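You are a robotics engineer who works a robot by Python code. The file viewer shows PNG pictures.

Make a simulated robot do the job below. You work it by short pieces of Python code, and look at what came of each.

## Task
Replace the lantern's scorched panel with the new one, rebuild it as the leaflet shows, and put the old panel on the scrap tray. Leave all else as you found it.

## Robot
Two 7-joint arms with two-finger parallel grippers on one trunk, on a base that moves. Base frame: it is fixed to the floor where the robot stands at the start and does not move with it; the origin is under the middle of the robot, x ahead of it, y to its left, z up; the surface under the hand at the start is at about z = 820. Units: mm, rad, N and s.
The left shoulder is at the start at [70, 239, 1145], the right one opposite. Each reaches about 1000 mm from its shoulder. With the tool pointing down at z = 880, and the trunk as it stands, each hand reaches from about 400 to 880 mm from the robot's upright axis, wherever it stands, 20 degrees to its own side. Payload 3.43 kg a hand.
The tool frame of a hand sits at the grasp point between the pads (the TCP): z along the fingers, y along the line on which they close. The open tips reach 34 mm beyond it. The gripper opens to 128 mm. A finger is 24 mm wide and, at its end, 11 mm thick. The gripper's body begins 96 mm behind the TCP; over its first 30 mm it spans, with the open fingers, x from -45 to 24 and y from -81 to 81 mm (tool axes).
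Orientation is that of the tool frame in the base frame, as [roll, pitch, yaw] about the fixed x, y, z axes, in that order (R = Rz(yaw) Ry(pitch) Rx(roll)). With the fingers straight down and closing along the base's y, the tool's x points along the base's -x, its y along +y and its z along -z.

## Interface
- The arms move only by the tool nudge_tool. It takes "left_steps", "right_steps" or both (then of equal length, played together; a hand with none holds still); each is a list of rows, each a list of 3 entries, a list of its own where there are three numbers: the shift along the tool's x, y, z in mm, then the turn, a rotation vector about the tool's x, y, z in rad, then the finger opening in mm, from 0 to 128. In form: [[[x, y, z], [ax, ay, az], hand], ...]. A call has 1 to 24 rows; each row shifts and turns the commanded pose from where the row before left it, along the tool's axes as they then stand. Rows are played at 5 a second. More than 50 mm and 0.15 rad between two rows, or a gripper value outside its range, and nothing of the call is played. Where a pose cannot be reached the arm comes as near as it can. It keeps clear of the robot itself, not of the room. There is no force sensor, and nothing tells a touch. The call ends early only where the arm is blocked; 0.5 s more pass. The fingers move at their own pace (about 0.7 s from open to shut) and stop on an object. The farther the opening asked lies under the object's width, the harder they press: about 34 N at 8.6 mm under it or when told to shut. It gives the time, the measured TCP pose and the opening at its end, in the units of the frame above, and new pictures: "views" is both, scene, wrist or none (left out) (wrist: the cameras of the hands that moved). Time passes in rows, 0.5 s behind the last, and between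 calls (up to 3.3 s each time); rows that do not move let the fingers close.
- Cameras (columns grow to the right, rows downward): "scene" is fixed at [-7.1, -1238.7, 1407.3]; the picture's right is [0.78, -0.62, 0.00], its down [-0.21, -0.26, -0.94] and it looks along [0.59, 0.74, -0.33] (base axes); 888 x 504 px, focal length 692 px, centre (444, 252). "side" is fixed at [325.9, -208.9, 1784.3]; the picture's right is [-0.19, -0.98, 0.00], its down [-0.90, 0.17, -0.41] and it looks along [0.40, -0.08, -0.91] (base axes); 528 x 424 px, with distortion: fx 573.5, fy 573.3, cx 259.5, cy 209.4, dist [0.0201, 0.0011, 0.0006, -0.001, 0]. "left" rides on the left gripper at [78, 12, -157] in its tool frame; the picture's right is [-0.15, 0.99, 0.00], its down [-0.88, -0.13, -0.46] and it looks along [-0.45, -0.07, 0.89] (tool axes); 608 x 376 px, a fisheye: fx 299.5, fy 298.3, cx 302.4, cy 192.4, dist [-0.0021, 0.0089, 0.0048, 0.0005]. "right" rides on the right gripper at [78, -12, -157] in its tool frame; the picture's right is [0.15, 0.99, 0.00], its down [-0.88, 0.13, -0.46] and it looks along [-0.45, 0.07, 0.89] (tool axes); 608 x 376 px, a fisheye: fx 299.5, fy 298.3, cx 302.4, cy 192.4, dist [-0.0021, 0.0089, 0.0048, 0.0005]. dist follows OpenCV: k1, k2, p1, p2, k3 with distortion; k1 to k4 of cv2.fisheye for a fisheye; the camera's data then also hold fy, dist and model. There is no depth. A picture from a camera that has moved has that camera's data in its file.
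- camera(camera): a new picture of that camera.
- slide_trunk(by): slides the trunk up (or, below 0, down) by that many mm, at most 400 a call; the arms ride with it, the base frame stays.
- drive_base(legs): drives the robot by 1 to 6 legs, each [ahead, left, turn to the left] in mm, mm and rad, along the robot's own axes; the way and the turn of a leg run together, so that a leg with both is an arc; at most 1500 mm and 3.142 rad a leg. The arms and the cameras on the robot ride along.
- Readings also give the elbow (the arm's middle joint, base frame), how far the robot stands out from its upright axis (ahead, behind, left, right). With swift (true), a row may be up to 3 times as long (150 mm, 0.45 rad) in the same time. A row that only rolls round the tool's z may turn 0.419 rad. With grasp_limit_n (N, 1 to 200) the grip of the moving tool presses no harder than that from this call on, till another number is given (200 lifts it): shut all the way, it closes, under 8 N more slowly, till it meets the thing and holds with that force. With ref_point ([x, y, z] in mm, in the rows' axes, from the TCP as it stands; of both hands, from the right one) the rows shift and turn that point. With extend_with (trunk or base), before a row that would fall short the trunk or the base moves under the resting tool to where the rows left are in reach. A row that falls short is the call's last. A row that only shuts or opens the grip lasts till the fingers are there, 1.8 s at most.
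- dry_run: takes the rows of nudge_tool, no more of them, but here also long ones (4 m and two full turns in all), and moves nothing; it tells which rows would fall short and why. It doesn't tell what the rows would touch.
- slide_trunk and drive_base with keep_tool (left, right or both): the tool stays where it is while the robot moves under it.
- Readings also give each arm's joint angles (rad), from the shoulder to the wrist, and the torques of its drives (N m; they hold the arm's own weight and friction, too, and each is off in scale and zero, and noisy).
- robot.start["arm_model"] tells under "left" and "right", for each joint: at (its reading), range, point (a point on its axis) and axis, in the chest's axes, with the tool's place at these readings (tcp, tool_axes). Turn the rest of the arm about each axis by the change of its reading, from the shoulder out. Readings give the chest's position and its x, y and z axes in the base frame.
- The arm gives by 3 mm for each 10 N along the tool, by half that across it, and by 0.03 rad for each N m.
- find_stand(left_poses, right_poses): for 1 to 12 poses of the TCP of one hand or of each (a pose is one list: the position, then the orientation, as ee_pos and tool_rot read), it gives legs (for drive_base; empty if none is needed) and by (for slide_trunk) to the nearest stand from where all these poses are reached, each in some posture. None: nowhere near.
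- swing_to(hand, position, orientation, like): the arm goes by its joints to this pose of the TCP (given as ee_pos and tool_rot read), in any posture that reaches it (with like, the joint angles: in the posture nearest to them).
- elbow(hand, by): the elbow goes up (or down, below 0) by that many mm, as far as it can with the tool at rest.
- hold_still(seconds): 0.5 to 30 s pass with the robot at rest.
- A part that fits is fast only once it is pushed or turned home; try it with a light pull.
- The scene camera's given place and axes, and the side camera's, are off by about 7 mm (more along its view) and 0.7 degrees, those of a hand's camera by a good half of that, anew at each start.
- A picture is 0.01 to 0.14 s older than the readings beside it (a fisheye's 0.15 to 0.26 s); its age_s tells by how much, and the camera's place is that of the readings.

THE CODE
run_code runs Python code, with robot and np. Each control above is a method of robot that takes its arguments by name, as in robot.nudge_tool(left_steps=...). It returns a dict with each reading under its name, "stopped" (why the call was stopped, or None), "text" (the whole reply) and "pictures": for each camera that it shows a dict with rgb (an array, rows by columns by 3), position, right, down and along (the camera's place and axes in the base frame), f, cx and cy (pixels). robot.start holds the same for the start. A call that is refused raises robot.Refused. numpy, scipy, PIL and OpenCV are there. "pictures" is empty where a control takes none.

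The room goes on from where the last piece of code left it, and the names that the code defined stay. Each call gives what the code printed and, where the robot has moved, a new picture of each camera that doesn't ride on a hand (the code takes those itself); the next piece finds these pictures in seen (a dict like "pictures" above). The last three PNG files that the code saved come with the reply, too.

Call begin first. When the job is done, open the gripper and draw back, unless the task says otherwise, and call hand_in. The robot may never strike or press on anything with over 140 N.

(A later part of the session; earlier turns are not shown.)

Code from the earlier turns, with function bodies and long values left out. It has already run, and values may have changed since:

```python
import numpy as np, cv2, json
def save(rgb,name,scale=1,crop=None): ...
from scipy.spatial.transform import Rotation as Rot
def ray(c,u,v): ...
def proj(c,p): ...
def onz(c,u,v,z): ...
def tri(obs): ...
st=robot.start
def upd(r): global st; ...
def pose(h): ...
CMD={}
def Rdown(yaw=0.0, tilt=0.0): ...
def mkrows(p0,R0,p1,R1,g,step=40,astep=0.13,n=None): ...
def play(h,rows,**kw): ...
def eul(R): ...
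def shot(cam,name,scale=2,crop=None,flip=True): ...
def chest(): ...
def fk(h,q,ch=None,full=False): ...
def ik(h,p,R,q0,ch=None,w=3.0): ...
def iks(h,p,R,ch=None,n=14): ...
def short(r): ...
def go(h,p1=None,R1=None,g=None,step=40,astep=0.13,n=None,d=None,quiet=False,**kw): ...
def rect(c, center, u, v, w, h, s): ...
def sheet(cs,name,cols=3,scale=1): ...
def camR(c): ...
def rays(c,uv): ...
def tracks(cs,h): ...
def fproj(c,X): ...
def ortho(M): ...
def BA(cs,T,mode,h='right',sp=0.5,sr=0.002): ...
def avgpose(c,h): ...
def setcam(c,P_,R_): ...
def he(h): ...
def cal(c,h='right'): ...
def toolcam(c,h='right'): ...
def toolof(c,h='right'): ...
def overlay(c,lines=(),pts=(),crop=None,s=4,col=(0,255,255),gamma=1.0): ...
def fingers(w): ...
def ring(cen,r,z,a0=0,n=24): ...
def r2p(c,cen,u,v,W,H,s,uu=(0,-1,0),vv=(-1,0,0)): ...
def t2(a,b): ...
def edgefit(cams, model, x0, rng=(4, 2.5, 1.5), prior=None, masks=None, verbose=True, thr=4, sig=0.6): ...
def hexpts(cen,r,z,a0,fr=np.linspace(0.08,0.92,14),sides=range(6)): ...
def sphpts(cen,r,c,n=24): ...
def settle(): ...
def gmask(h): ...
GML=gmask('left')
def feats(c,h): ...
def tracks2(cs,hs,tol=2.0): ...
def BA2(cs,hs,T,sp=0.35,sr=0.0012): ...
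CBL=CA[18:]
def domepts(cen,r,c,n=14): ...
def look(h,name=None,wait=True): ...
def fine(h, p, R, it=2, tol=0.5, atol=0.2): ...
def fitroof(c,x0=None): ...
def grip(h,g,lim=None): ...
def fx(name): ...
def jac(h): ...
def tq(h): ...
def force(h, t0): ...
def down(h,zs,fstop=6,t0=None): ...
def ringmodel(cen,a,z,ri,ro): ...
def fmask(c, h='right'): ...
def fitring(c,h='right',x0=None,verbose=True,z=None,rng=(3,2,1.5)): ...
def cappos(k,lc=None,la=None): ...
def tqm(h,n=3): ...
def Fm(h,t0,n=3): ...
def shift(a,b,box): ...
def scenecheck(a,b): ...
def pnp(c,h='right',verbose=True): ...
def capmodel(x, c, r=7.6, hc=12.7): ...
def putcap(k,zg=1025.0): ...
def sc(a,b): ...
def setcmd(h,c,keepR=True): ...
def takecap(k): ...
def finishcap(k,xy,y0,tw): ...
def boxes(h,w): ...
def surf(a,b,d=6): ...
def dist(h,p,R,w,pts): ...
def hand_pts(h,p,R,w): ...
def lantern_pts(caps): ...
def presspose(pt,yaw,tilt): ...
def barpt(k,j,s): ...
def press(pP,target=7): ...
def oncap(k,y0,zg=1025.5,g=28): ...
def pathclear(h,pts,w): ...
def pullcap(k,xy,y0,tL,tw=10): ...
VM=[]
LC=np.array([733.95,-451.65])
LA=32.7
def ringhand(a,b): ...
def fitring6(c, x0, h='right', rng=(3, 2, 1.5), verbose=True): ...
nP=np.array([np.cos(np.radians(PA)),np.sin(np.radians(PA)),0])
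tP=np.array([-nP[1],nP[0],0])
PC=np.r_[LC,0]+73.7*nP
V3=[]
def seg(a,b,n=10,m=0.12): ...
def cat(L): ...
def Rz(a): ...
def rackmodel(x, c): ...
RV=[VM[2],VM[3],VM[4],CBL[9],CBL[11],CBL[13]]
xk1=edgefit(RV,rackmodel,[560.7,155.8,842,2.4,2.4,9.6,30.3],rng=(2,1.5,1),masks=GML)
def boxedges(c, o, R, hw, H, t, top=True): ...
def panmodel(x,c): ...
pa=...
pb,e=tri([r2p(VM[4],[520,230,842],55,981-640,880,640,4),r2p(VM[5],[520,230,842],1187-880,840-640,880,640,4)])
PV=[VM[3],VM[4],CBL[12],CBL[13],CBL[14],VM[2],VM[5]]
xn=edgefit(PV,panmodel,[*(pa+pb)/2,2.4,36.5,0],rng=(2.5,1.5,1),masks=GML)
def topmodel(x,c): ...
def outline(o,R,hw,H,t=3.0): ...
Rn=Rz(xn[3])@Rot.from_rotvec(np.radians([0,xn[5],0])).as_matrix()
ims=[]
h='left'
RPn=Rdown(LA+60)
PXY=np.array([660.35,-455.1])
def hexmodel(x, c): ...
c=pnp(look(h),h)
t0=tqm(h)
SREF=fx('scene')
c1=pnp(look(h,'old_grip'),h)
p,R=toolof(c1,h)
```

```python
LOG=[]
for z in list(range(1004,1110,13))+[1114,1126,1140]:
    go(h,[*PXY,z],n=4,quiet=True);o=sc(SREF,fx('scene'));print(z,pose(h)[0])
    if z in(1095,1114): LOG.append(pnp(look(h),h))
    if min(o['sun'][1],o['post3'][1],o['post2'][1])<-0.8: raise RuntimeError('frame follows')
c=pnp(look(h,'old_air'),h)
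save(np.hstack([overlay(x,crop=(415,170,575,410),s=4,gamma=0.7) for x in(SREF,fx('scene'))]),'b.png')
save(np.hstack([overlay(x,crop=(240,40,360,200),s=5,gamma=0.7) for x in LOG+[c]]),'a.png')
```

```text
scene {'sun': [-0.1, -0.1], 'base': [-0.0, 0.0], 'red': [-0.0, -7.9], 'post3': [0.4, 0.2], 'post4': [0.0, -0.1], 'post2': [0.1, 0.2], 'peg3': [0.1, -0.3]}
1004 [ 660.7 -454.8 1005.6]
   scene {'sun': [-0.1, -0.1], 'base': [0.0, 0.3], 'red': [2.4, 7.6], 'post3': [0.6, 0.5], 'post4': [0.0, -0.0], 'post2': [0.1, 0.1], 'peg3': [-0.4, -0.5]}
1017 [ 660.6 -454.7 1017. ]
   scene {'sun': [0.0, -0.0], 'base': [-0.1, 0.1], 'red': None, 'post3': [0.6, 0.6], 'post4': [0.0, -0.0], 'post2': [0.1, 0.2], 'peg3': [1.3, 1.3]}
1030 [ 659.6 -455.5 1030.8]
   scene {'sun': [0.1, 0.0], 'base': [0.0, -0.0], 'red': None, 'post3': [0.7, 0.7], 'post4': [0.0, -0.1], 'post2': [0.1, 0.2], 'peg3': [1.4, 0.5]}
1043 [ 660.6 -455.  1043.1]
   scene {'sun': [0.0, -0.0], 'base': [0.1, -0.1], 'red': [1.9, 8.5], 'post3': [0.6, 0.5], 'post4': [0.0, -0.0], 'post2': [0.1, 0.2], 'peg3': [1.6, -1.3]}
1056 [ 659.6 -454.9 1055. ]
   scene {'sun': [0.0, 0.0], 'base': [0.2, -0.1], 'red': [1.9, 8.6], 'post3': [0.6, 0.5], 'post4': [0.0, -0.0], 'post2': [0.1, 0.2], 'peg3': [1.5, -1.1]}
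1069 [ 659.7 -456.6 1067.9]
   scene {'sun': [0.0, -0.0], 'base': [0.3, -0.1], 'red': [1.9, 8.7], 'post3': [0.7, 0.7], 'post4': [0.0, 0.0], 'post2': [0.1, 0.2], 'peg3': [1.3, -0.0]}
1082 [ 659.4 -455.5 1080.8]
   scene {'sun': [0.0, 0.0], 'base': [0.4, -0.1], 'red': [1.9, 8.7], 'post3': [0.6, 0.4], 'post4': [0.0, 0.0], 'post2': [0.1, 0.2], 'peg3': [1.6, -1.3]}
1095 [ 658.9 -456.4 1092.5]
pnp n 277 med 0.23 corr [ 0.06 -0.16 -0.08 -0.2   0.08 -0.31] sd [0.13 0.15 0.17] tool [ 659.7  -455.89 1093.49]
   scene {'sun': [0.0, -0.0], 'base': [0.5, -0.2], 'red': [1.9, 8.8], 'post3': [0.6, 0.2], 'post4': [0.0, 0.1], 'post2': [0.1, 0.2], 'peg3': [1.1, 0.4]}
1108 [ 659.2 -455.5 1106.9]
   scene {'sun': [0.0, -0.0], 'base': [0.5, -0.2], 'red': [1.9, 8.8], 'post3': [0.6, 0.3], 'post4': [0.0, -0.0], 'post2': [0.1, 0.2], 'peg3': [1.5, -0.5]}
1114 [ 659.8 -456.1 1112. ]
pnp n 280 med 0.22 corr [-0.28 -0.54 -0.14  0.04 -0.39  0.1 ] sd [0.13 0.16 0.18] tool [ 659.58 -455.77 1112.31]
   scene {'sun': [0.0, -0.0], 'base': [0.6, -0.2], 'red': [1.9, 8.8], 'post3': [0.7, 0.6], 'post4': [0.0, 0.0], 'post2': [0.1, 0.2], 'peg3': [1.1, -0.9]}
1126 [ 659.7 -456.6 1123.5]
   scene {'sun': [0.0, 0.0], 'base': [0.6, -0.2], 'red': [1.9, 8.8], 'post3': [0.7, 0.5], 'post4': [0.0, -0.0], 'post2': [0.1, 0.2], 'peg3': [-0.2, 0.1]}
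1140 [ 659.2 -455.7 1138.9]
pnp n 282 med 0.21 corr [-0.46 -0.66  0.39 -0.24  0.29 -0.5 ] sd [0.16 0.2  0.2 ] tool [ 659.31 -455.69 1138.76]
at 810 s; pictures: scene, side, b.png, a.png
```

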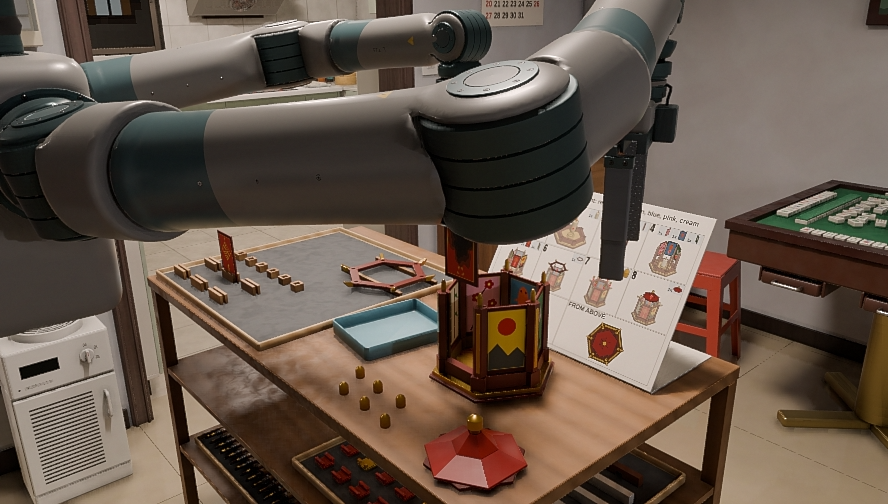

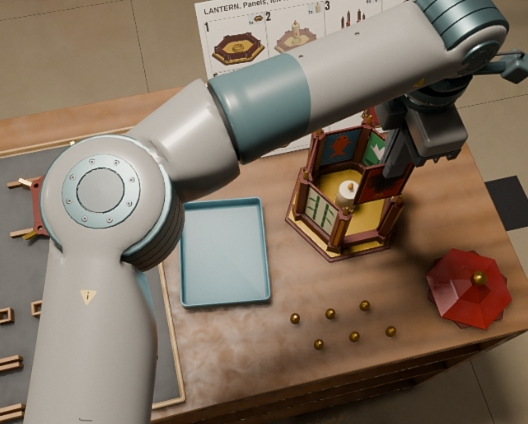

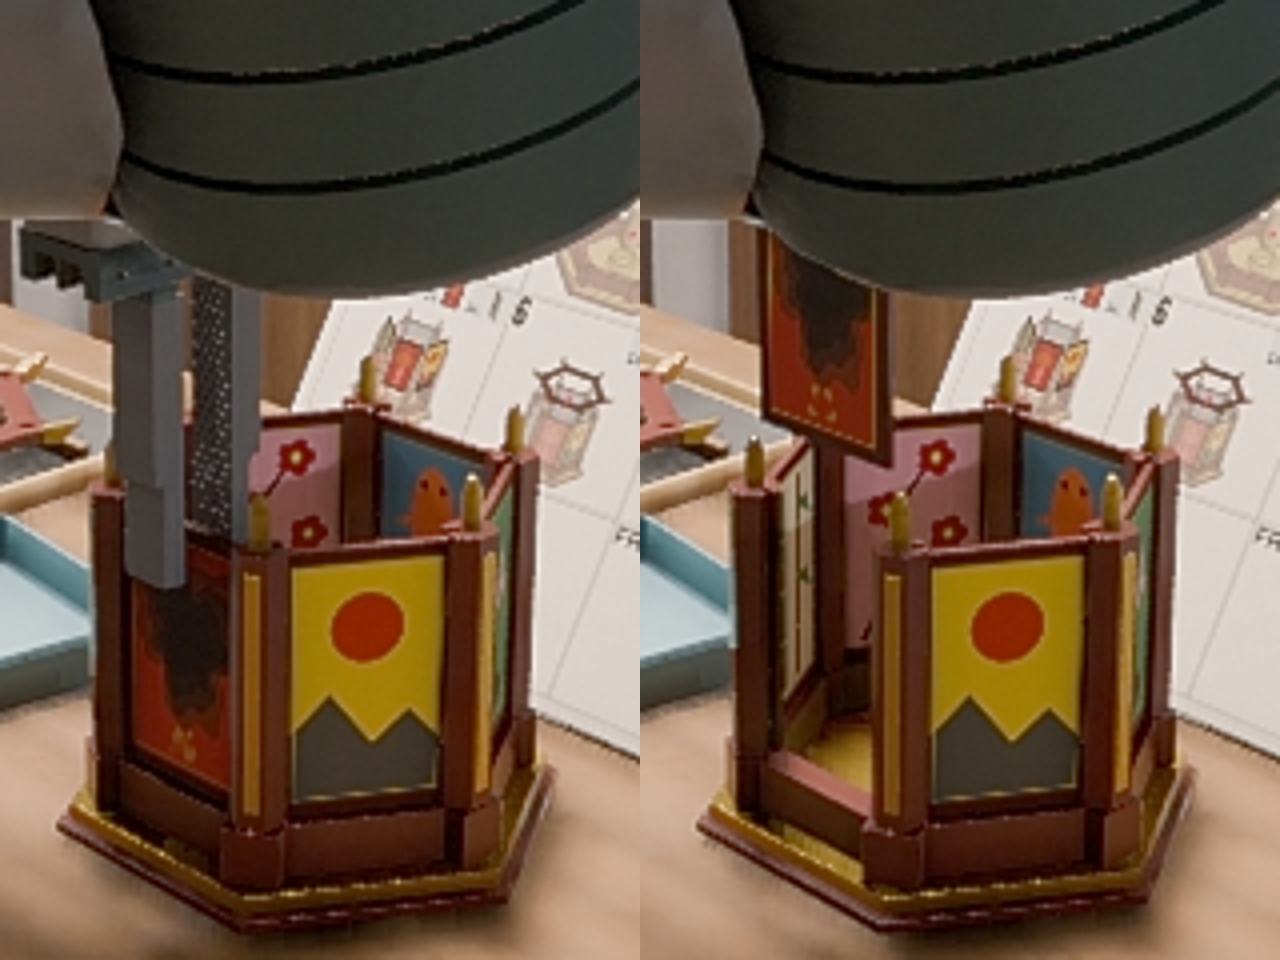

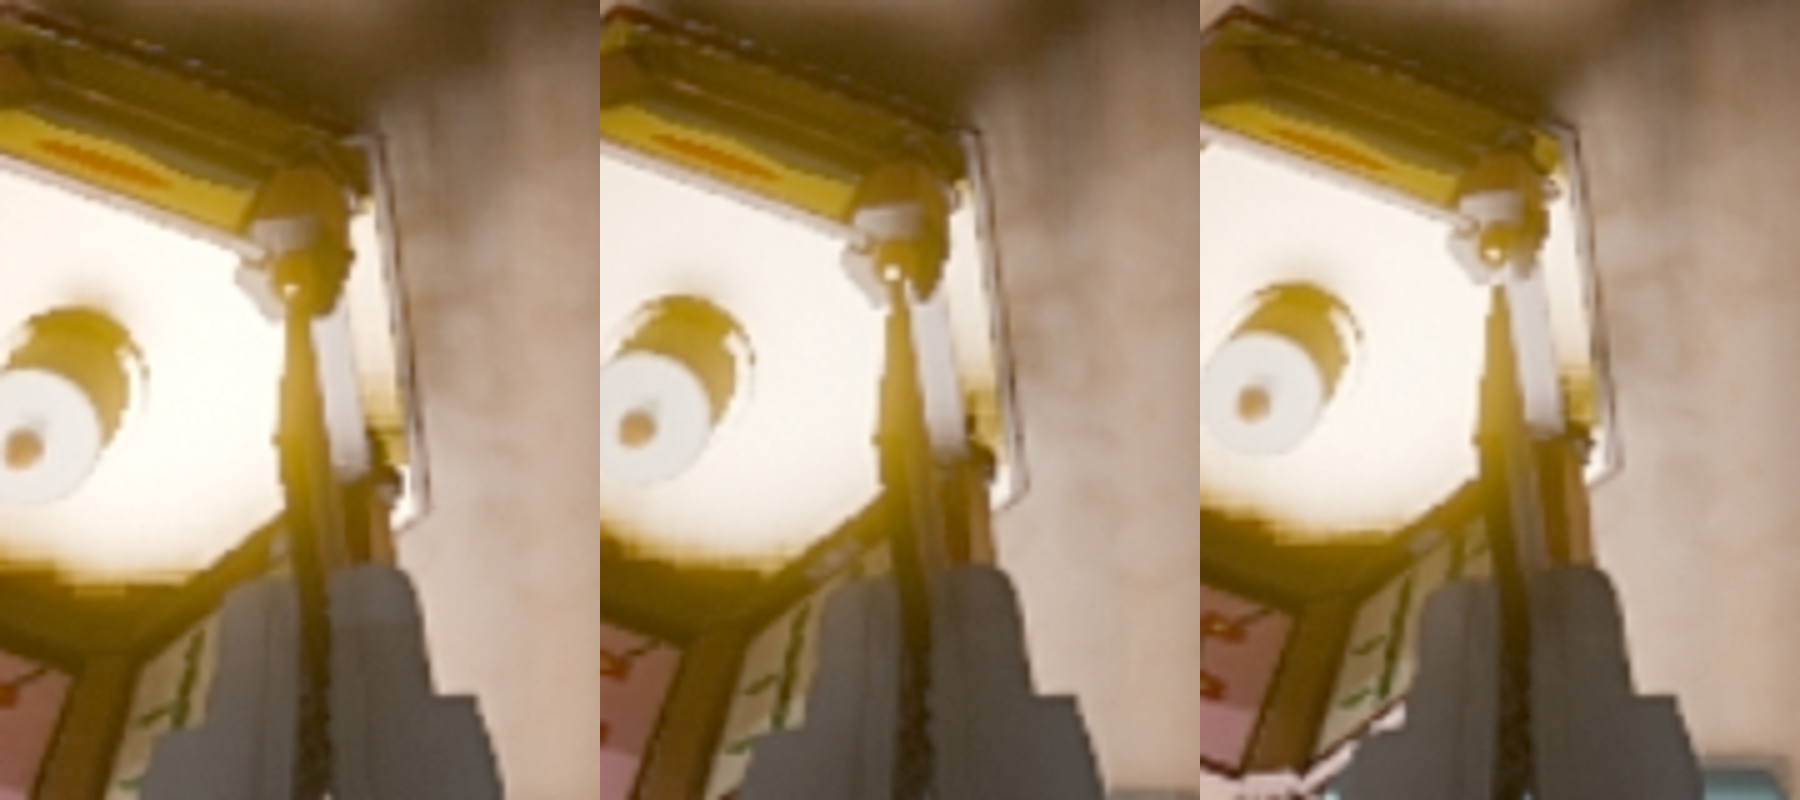

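```python
go(h,[*PXY,1165],quiet=True,step=15)
RK=np.array([561.45,156.3]);RKR=Rdown(92.45)
go(h,[600,-100,1165],RKR,quiet=True);go(h,[*RK,1100],quiet=True)
go(h,[*RK,1000],quiet=True,step=20)
c=fine(h,[*RK,990],RKR,it=1,tol=0.6,atol=0.25)
xk2=edgefit([c],lambda x,c:rackmodel([x[0],x[1],*xk1[2:]],c),xk1[:2],rng=(2,1.5,1),masks=fmask(c,h))
p,R=toolof(c,h)
def held(p,R,dx=0,top=15.3,hw=37.2,H=118,roll=0,t=3.0):
    Rr=Rot.from_rotvec([np.radians(roll),0,0]).as_matrix()
    return [(np.array([[dx-hw,s*t/2,0],[dx+hw,s*t/2,0],[dx+hw,s*t/2,H],[dx-hw,s*t/2,H],[dx-hw,s*t/2,0]])@Rr.T+[0,0,top])@R.T+p for s in(1,-1)]
slot=[np.array([[s*2.2,-30,0],[s*2.2,30,0]])@Rz(2.45).T+[*xk2,844.3] for s in(1,-1)]
save(np.hstack([overlay(c,crop=(260,70,340,170),s=10,gamma=0.7),overlay(c,held(p,R)+slot,crop=(260,70,340,170),s=10,gamma=0.7)]),'a.png')
s=fx('scene');save(overlay(s,crop=(190,170,320,320),s=7,gamma=0.7),'b.png')
```

```text
fine left err [ 0.66 -0.34  7.32] [ 0.01 -0.3  -0.13]
  fine left err [ 0.69 -0.43  0.05] [ 0.07 -0.24  0.32]
fit [562.   157.03] n 28 med 0.26 sd [0.18 0.49]
at 820 s; pictures: scene, side, a.png, b.png
```

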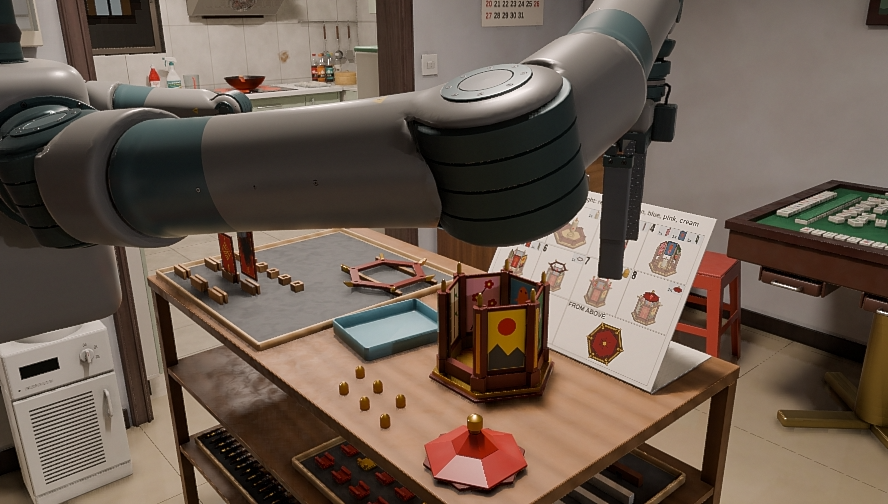

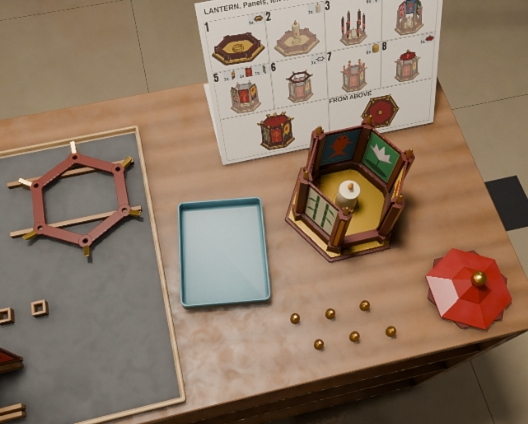

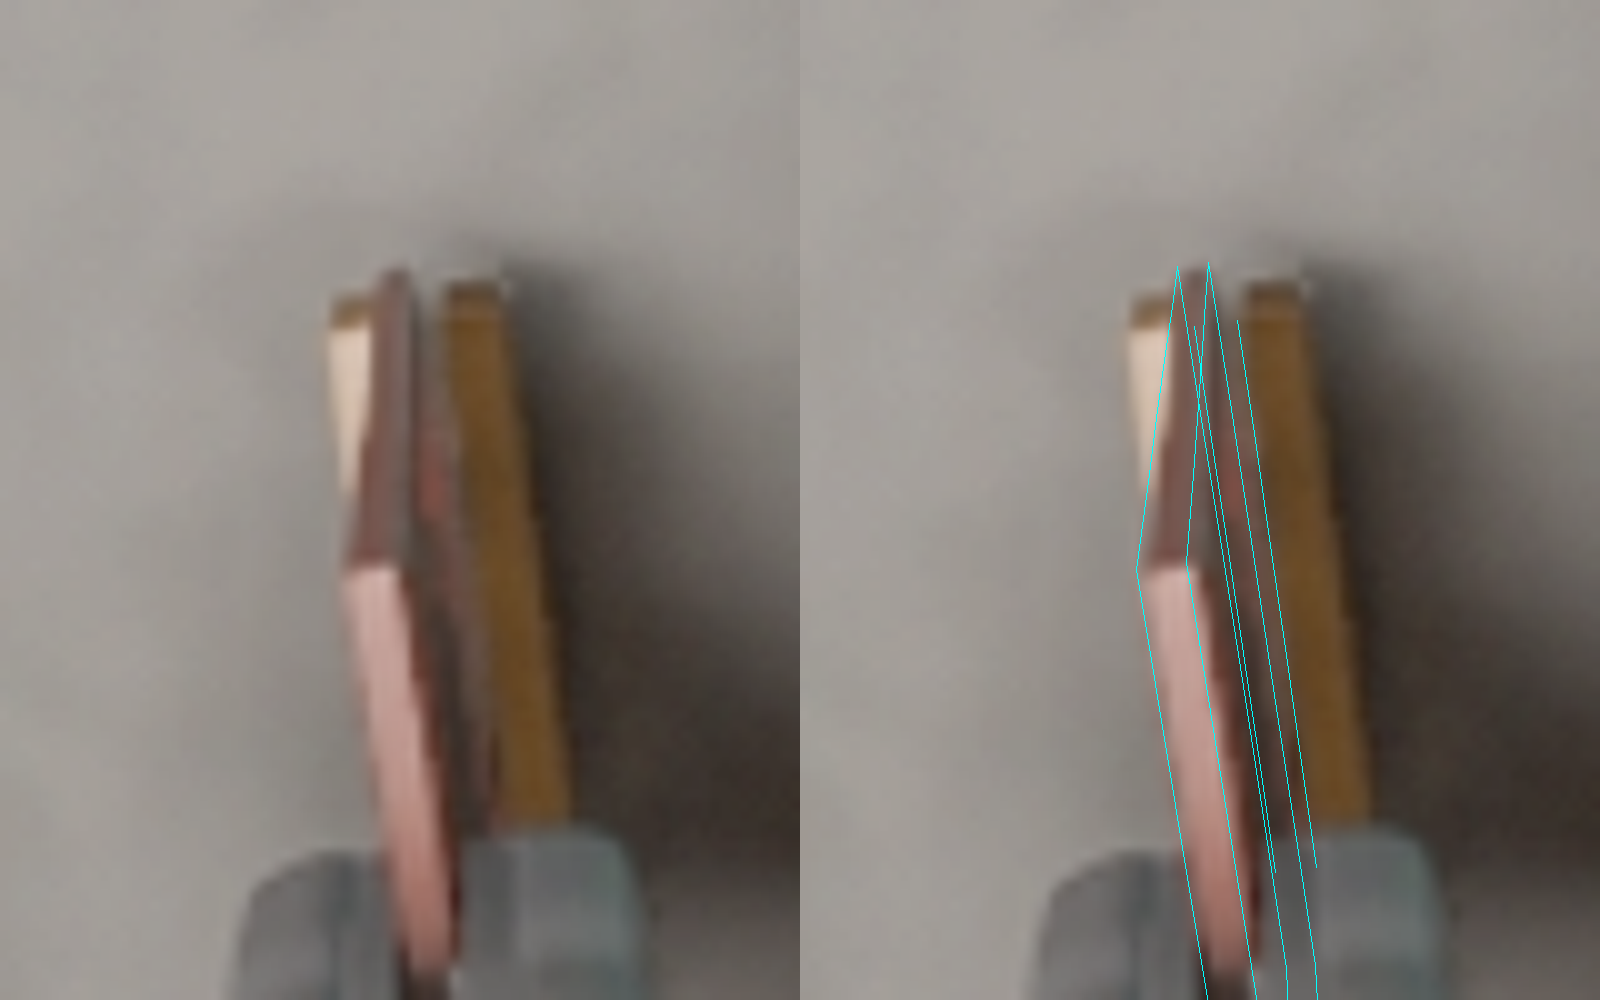

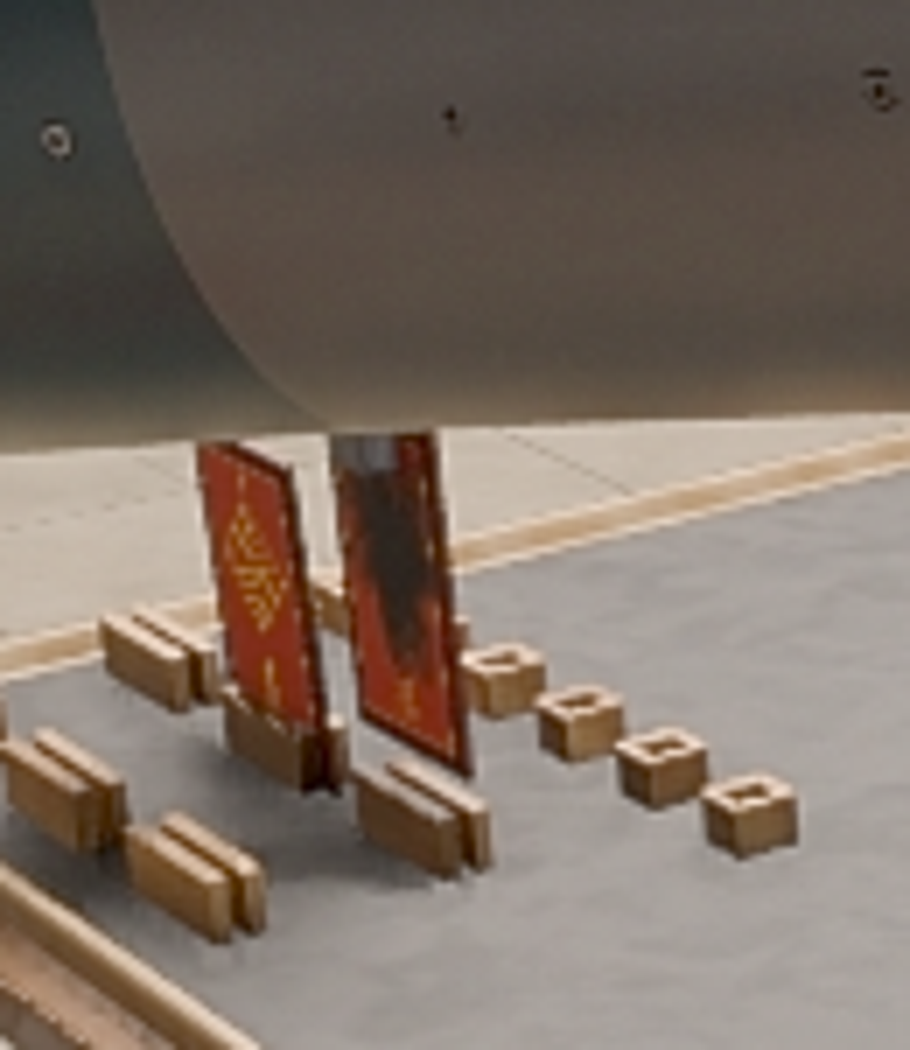

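```python
def rackerr():
    c=look(h);p,R=toolof(c,h);b=p+R@[0,0.3,133.3]
    x=edgefit([c],lambda x,c:rackmodel([x[0],*xk1[1:]],c),xk1[:1],rng=(2,1.5,1),masks=fmask(c,h),verbose=False)
    print('bottom',b,'slot x',x,'err',b[0]-x[0]);return b[0]-x[0],c
go(h,d=[-0.6,0,-9],quiet=True,step=3)
for i in range(3):
    e,c=rackerr()
    if abs(e)<0.45: break
    go(h,d=[-e*0.9,0,0],quiet=True)
t0=tqm(h)
for z in(978,976,974,971):
    p=CMD[h][0].copy();p[2]=z;go(h,p,quiet=True,step=1.5);F=Fm(h,t0,2);print(z,pose(h)[0],F)
    if F[2]<-3.5: break
e,c=rackerr()
save(overlay(c,crop=(260,70,340,170),s=8,gamma=0.7),'a.png')
```

```text
bottom [560.55 156.26 847.77] slot x [561.31] err -0.7651969405108048
bottom [562.21 155.37 847.34] slot x [562.02] err 0.1900567843134695
978 [560.5 154.4 978.2] [-0.2  0.2  0.6]
976 [561.9 154.7 975.3] [ 0.3 -0.7 -0.1]
974 [561.1 155.2 974.1] [-0.8  0.4  0.2]
971 [560.3 155.3 970.3] [-0.4 -0.3  0.3]
bottom [561.26 155.64 837.7 ] slot x [561.51] err -0.25029229536391995
at 831 s; pictures: scene, side, a.png
```

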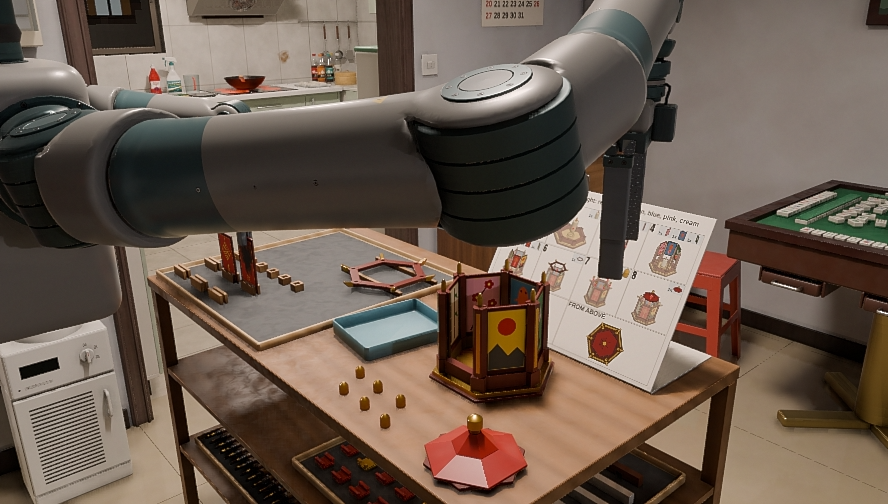

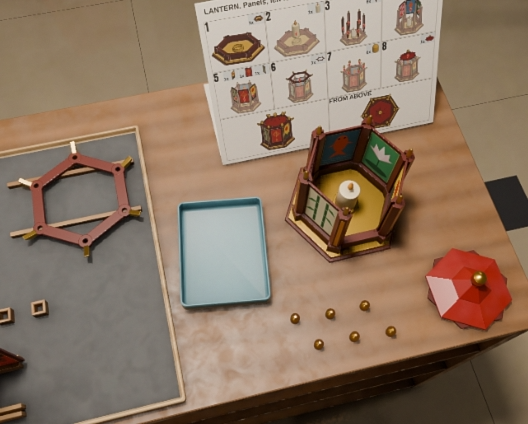

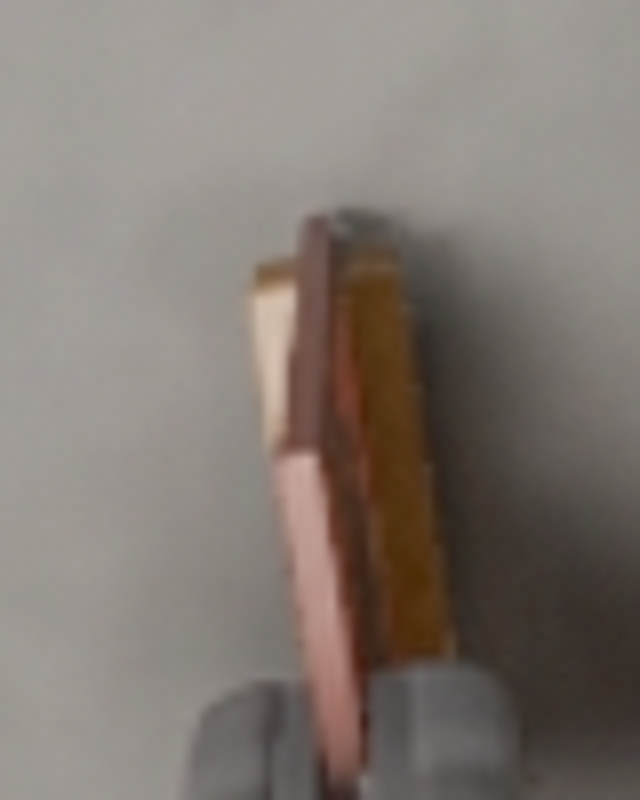

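```python
for z in(962,958,956.5,955,953.5,952):
    p=CMD[h][0].copy();p[2]=z;go(h,p,quiet=True,step=2);F=Fm(h,t0,2);print(z,pose(h)[0],F)
    if F[2]<-2.5: break
c=look(h);ZRACK=toolof(c,h)[0][2];print(toolof(c,h)[0])
go(h,d=[0,0,0.8],quiet=True);grip(h,24)
go(h,d=[0,0,45],quiet=True,step=10)
NP=np.array([556.8,256.5])
go(h,[*NP,995],RKR,quiet=True,step=25)
c=fine(h,[*NP,990],RKR,it=1,tol=0.6,atol=0.3)
Rn=Rz(2.2)@Rot.from_rotvec(np.radians([0,-2,0])).as_matrix()
save(overlay(c,outline(np.array([554.3,256.45,940.4]),Rn,37.2,118),crop=(250,20,370,260),s=5,gamma=0.7),'a.png')
```

```text
962 [560.9 156.4 961.4] [-1.5  0.4  2.3]
958 [561.  154.  958.1] [-1.5  0.8  1.7]
956.5 [561.4 156.7 956.1] [-1.   0.4  0.9]
955 [560.1 156.2 956.4] [-1.8  0.4 -1.4]
953.5 [560.3 156.3 956.4] [-0.4  0.5 -3.5]
[560.77 156.35 956.45]
grip left 24.6 [561.3 155.9 953.7]
  fine left err [-0.97 -0.05  5.33] [-0.05 -0.01  0.38]
  fine left err [ 0.98  0.54 -0.99] [ 0.01  0.03 -0.15]
at 847 s; pictures: scene, side, a.png
```

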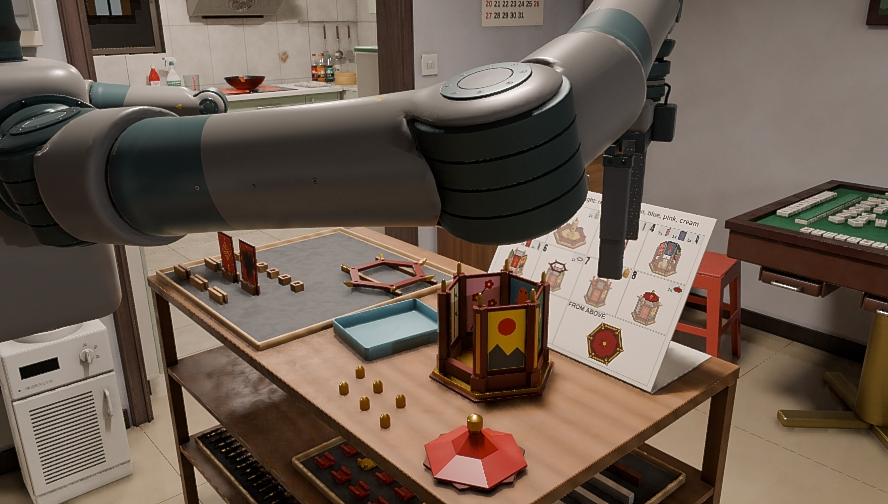

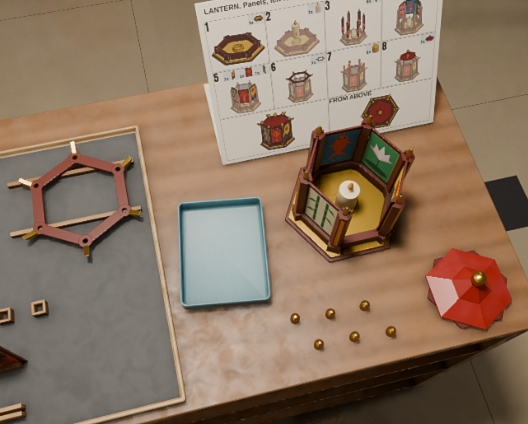

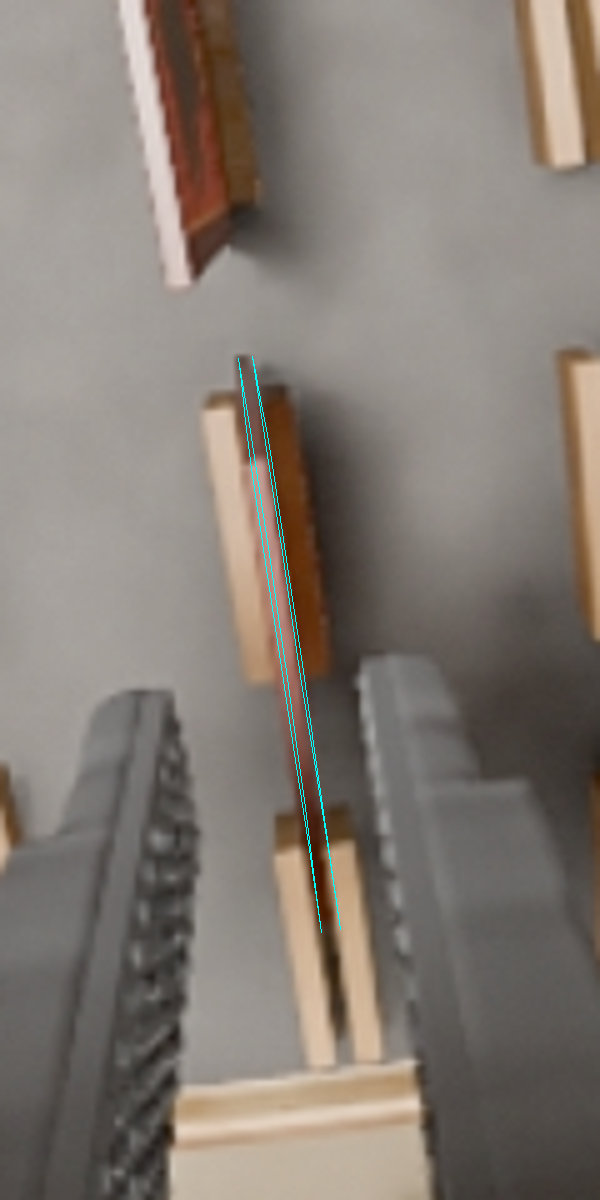

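```python
go(h,[NP[0]-0.5,NP[1]-0.3,956.5],quiet=True,step=7)
t0=tqm(h)
grip(h,12,25);grip(h,0,25)
c1=look(h,'new_grip');p,R=toolof(c1,h);print(p,np.degrees(Rot.from_matrix(R@RKR.T).as_rotvec()),Fm(h,t0));NEWG=(p,R)
for z in(960,967,975,985):
    p=CMD[h][0].copy();p[2]=z;go(h,p,quiet=True,step=2.5);print(Fm(h,t0,1))
go(h,[*NP,1110],quiet=True,step=25)
go(h,[690,50,1110],quiet=True)
c=look(h,'new_air');p,R=toolof(c,h)
save(np.hstack([overlay(c,crop=(260,70,340,170),s=10,gamma=0.7),overlay(c,held(p,R),crop=(260,70,340,170),s=10,gamma=0.7)]),'a.png')
```

```text
grip left 12.5 [556.  256.7 957.5]
grip left 2.6 [556.3 256.4 956.7]
[557.25 256.45 956.49] [-0.04 -0.1  -0.06] [-1.2 -0.8  0.5]
[ 0.3 -0.2 -1.3]
[-0.  -0.8  0.2]
[-0.6  0.7  1. ]
[-0.9 -0.1  0.2]
at 865 s; pictures: scene, side, a.png
```

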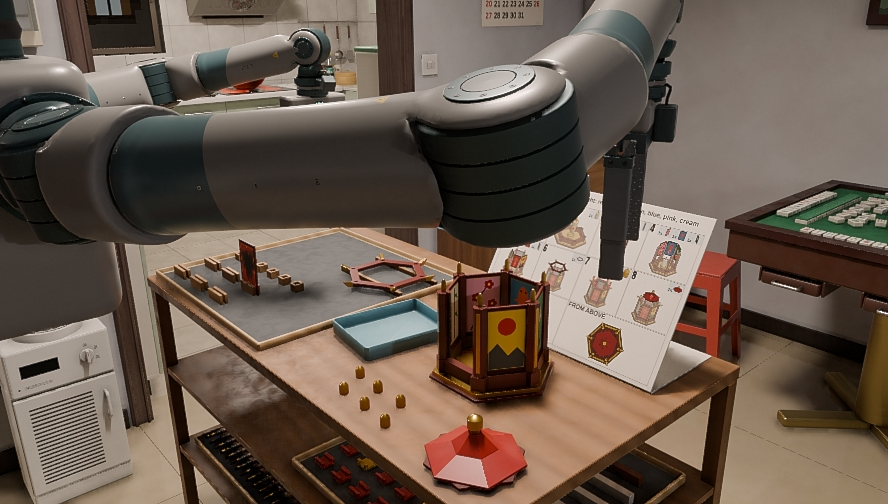

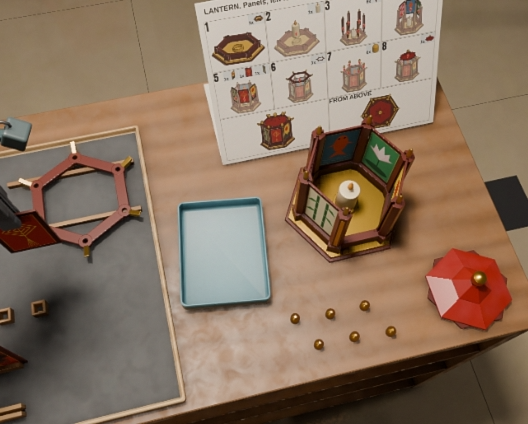

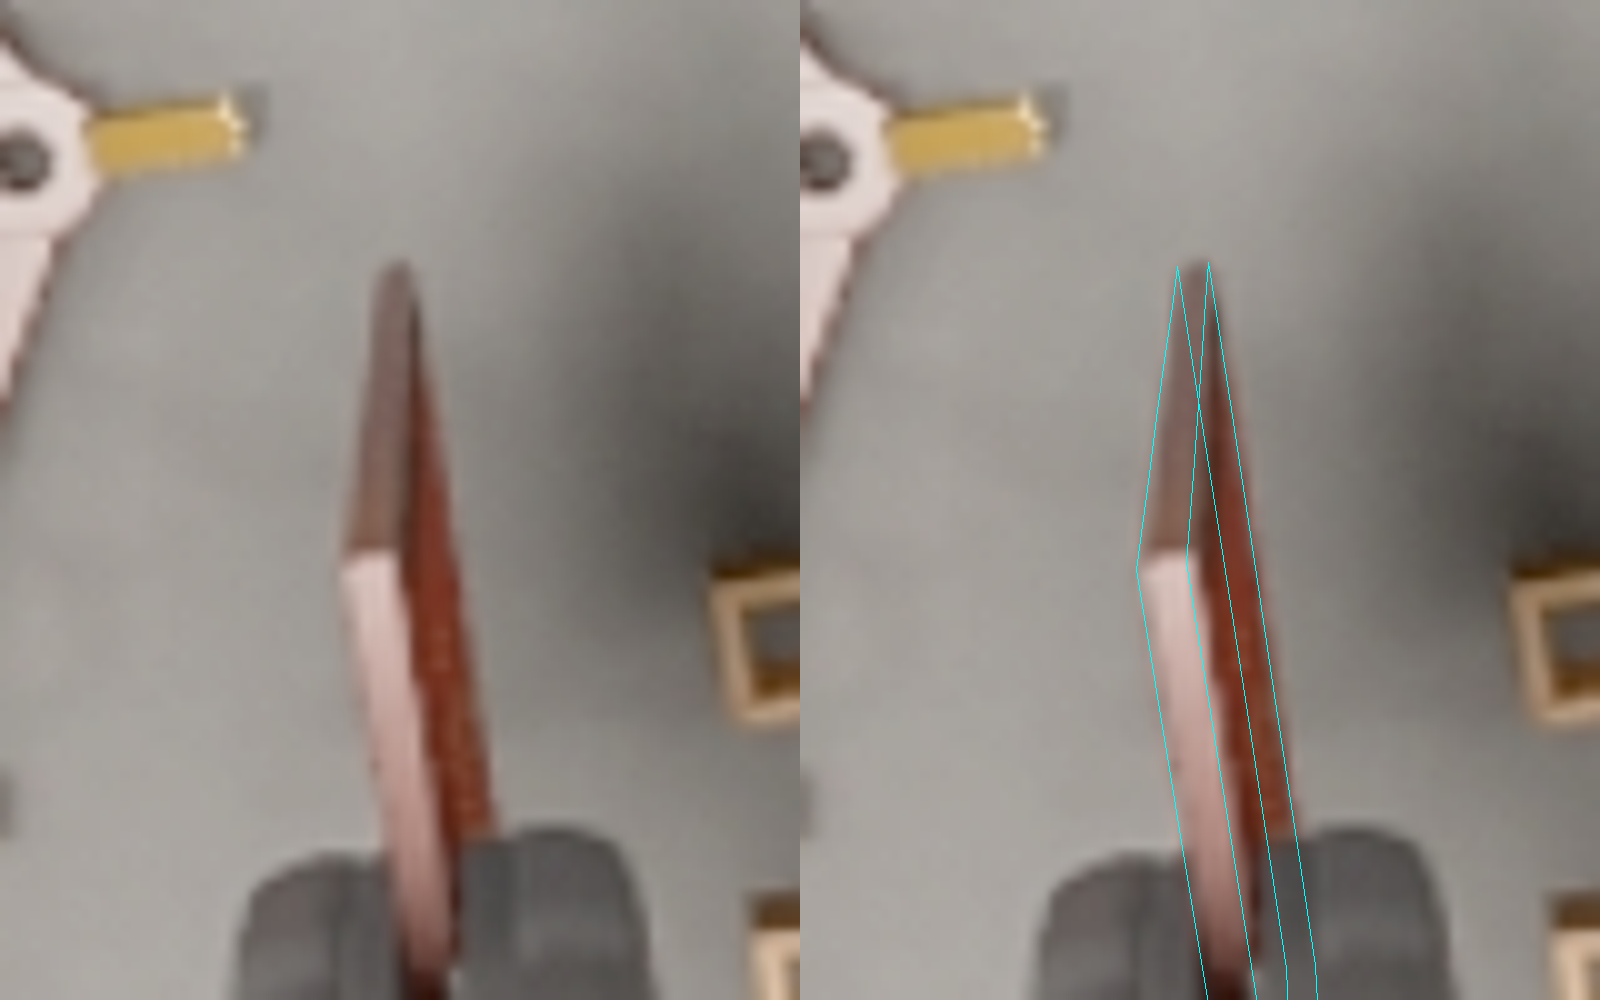

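```python
go('right',[720,-560,1120],Rdown(-20),quiet=True)
V4=[]
for p,y in(([740,-470,1045],0),([735,-420,1045],0),([735,-452,1045],-25)):
    go('right',p,Rdown(y),g=128,quiet=True);V4.append(pnp(look('right')))
go('right',[720,-520,1110],Rdown(-20),quiet=True)
def rectP(c,z=976,s=11):
    return rect(c,[PXY[0],PXY[1],z],tP,nP,116,34,s)
def marks(im,s=11):
    im=im.copy();H,W=im.shape[:2]
    for u in(-42.6,-37.2,37.2,42.6):
        for v in(0,H-22): cv2.line(im,(int(W/2+u*s),v),(int(W/2+u*s),v+22),(0,255,255),1)
    for v in(-1.5,1.5): cv2.line(im,(int(W/2-31*s),int(H/2+v*s)),(int(W/2+31*s),int(H/2+v*s)),(0,255,255),1)
    return im
save(np.vstack([marks(rectP(c)) for c in V4]),'a.png')
```

```text
pnp n 48 med 0.35 corr [ 0.24 -0.62  0.06 -1.08 -1.08 -0.95] sd [0.27 0.21 0.33] tool [ 742.38 -468.86 1044.68]
pnp n 57 med 0.44 corr [ 0.36 -0.35  0.27 -1.3  -0.62  0.36] sd [0.27 0.19 0.36] tool [ 736.13 -418.96 1045.95]
pnp n 23 med 0.48 corr [-0.04  0.86  0.04  0.92  0.4  -0.29] sd [0.37 0.31 0.44] tool [ 735.7  -452.04 1045.95]
at 875 s; pictures: scene, side, a.png
```

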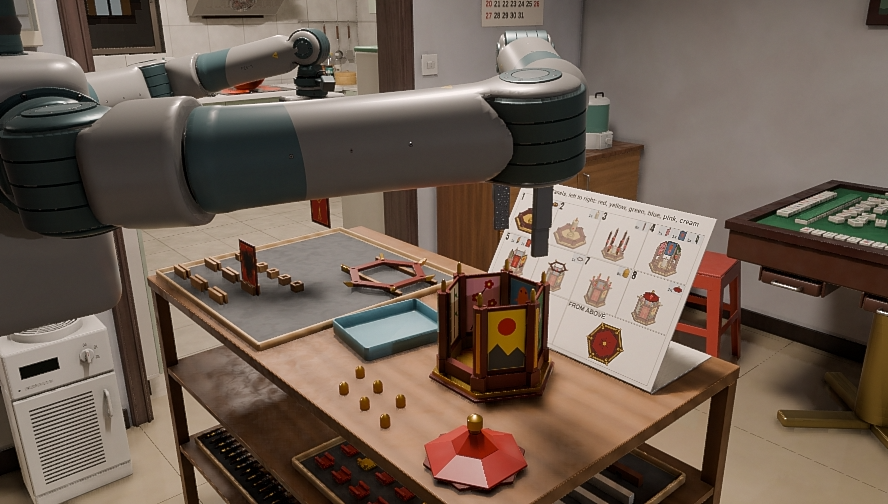

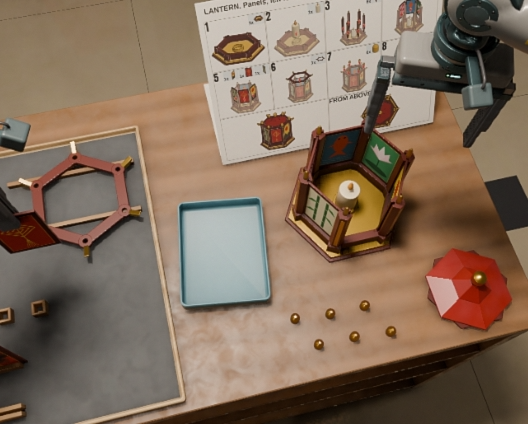

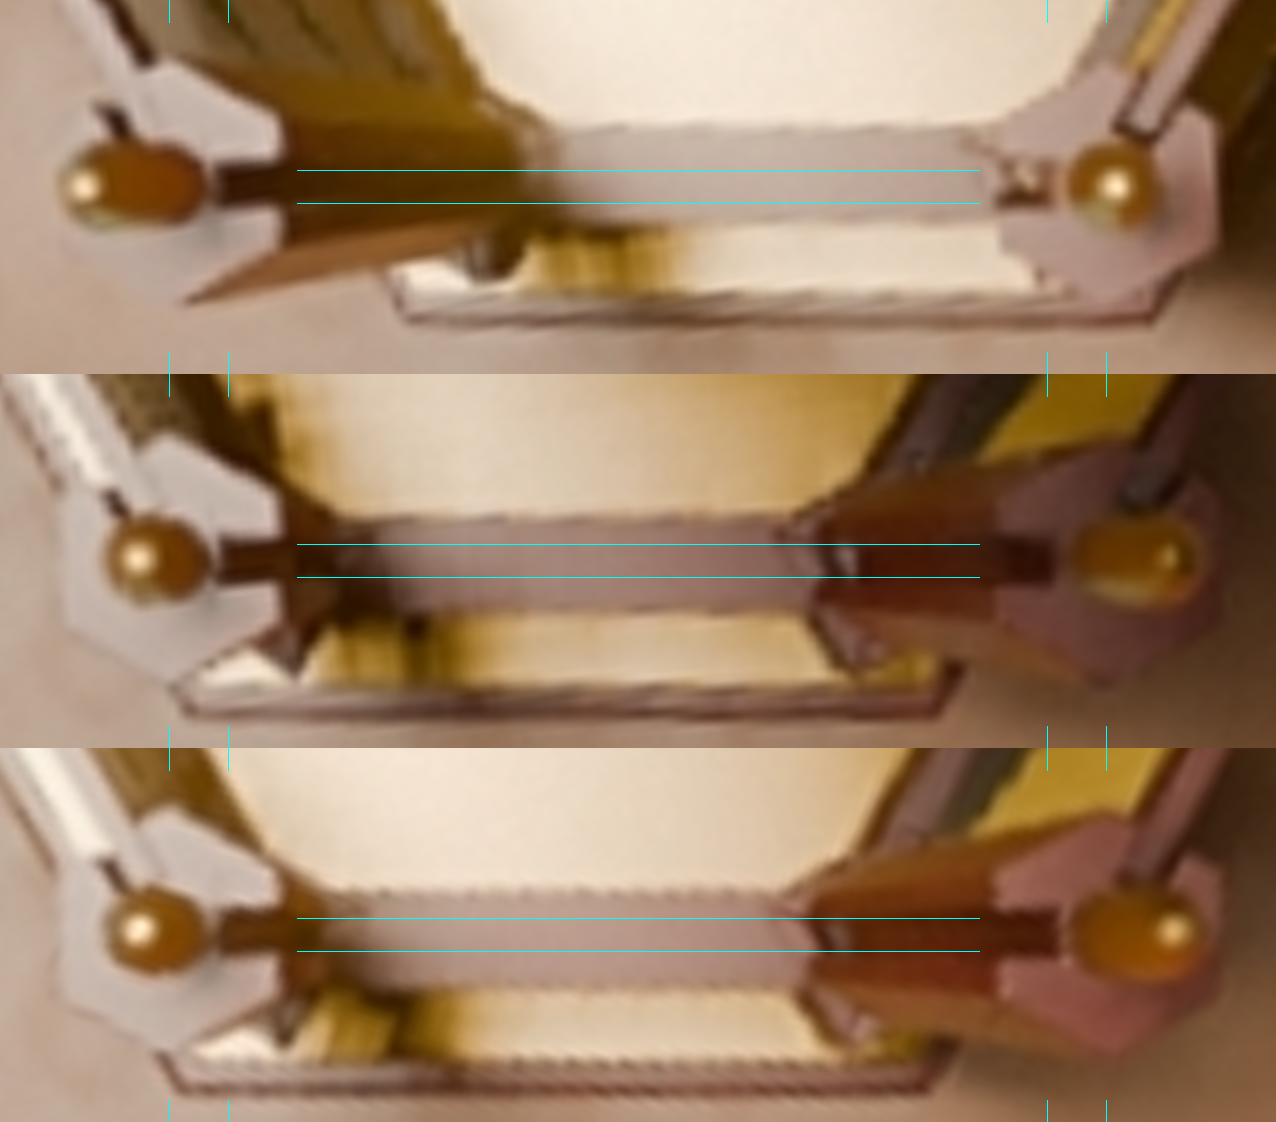

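```python
go('right',[640,-790,1230],Rdown(-60),quiet=True)
h='left'
go(h,[640,-200,1165],RPn,quiet=True);go(h,[*PXY,1165],quiet=True,step=30);go(h,[*PXY,1142],quiet=True,step=8)
def panerr(verbose=True):
    c=pnp(look(h),h,verbose=False);p,R=toolof(c,h);b=p+R@[0,0.3,133.4];d=b-np.r_[PXY,0]
    er=np.degrees(Rot.from_matrix(R@RPn.T).as_rotvec())
    if verbose: print('bottom n %.2f t %.2f z %.1f'%(d@nP,d@tP,b[2]),'rot',er)
    return np.array([d@nP,d@tP]),er,c
def align(tol=(0.3,0.5),n=5,gain=0.7):
    for i in range(n):
        e,er,c=panerr()
        if abs(e[0])<tol[0] and abs(e[1])<tol[1]: break
        go(h,d=-gain*(e[0]*nP*(abs(e[0])>=tol[0])+e[1]*tP*(abs(e[1])>=tol[1])),quiet=True)
    return e,er,c
e,er,c=align((0.6,0.6),3)
go(h,d=[0,0,-14],quiet=True,step=3);e,er,c=align((0.6,0.6),3)
go(h,d=[0,0,-14],quiet=True,step=3);e,er,c=align()
save(np.hstack([overlay(x,crop=(255,60,335,140),s=10,gamma=1.3) for x in (LOG[1],c)]),'a.png')
SREF=fx('scene');save(overlay(SREF,crop=(425,235,515,325),s=10,gamma=0.7),'b.png')
```

```text
bottom n 2.64 t 1.57 z 1007.8 rot [-0.01  0.06 -0.37]
bottom n 1.32 t -0.01 z 1008.3 rot [ 0.02  0.06 -0.37]
bottom n 0.03 t -0.30 z 1008.0 rot [ 0.    0.06 -0.38]
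bottom n -0.03 t -0.67 z 994.2 rot [-0.01  0.05 -0.37]
bottom n 0.09 t -0.68 z 994.2 rot [-0.01  0.06 -0.38]
bottom n 0.29 t 0.86 z 994.1 rot [-0.    0.07 -0.38]
bottom n 0.55 t 0.25 z 980.6 rot [ 0.01  0.07 -0.37]
bottom n 0.42 t 0.32 z 980.7 rot [-0.01  0.06 -0.36]
bottom n -0.52 t 0.30 z 980.4 rot [-0.01  0.06 -0.37]
bottom n -0.47 t 0.12 z 980.3 rot [-0.02  0.06 -0.37]
bottom n -0.55 t 0.14 z 980.3 rot [-0.02  0.05 -0.37]
at 897 s; pictures: scene, side, a.png, b.png
```

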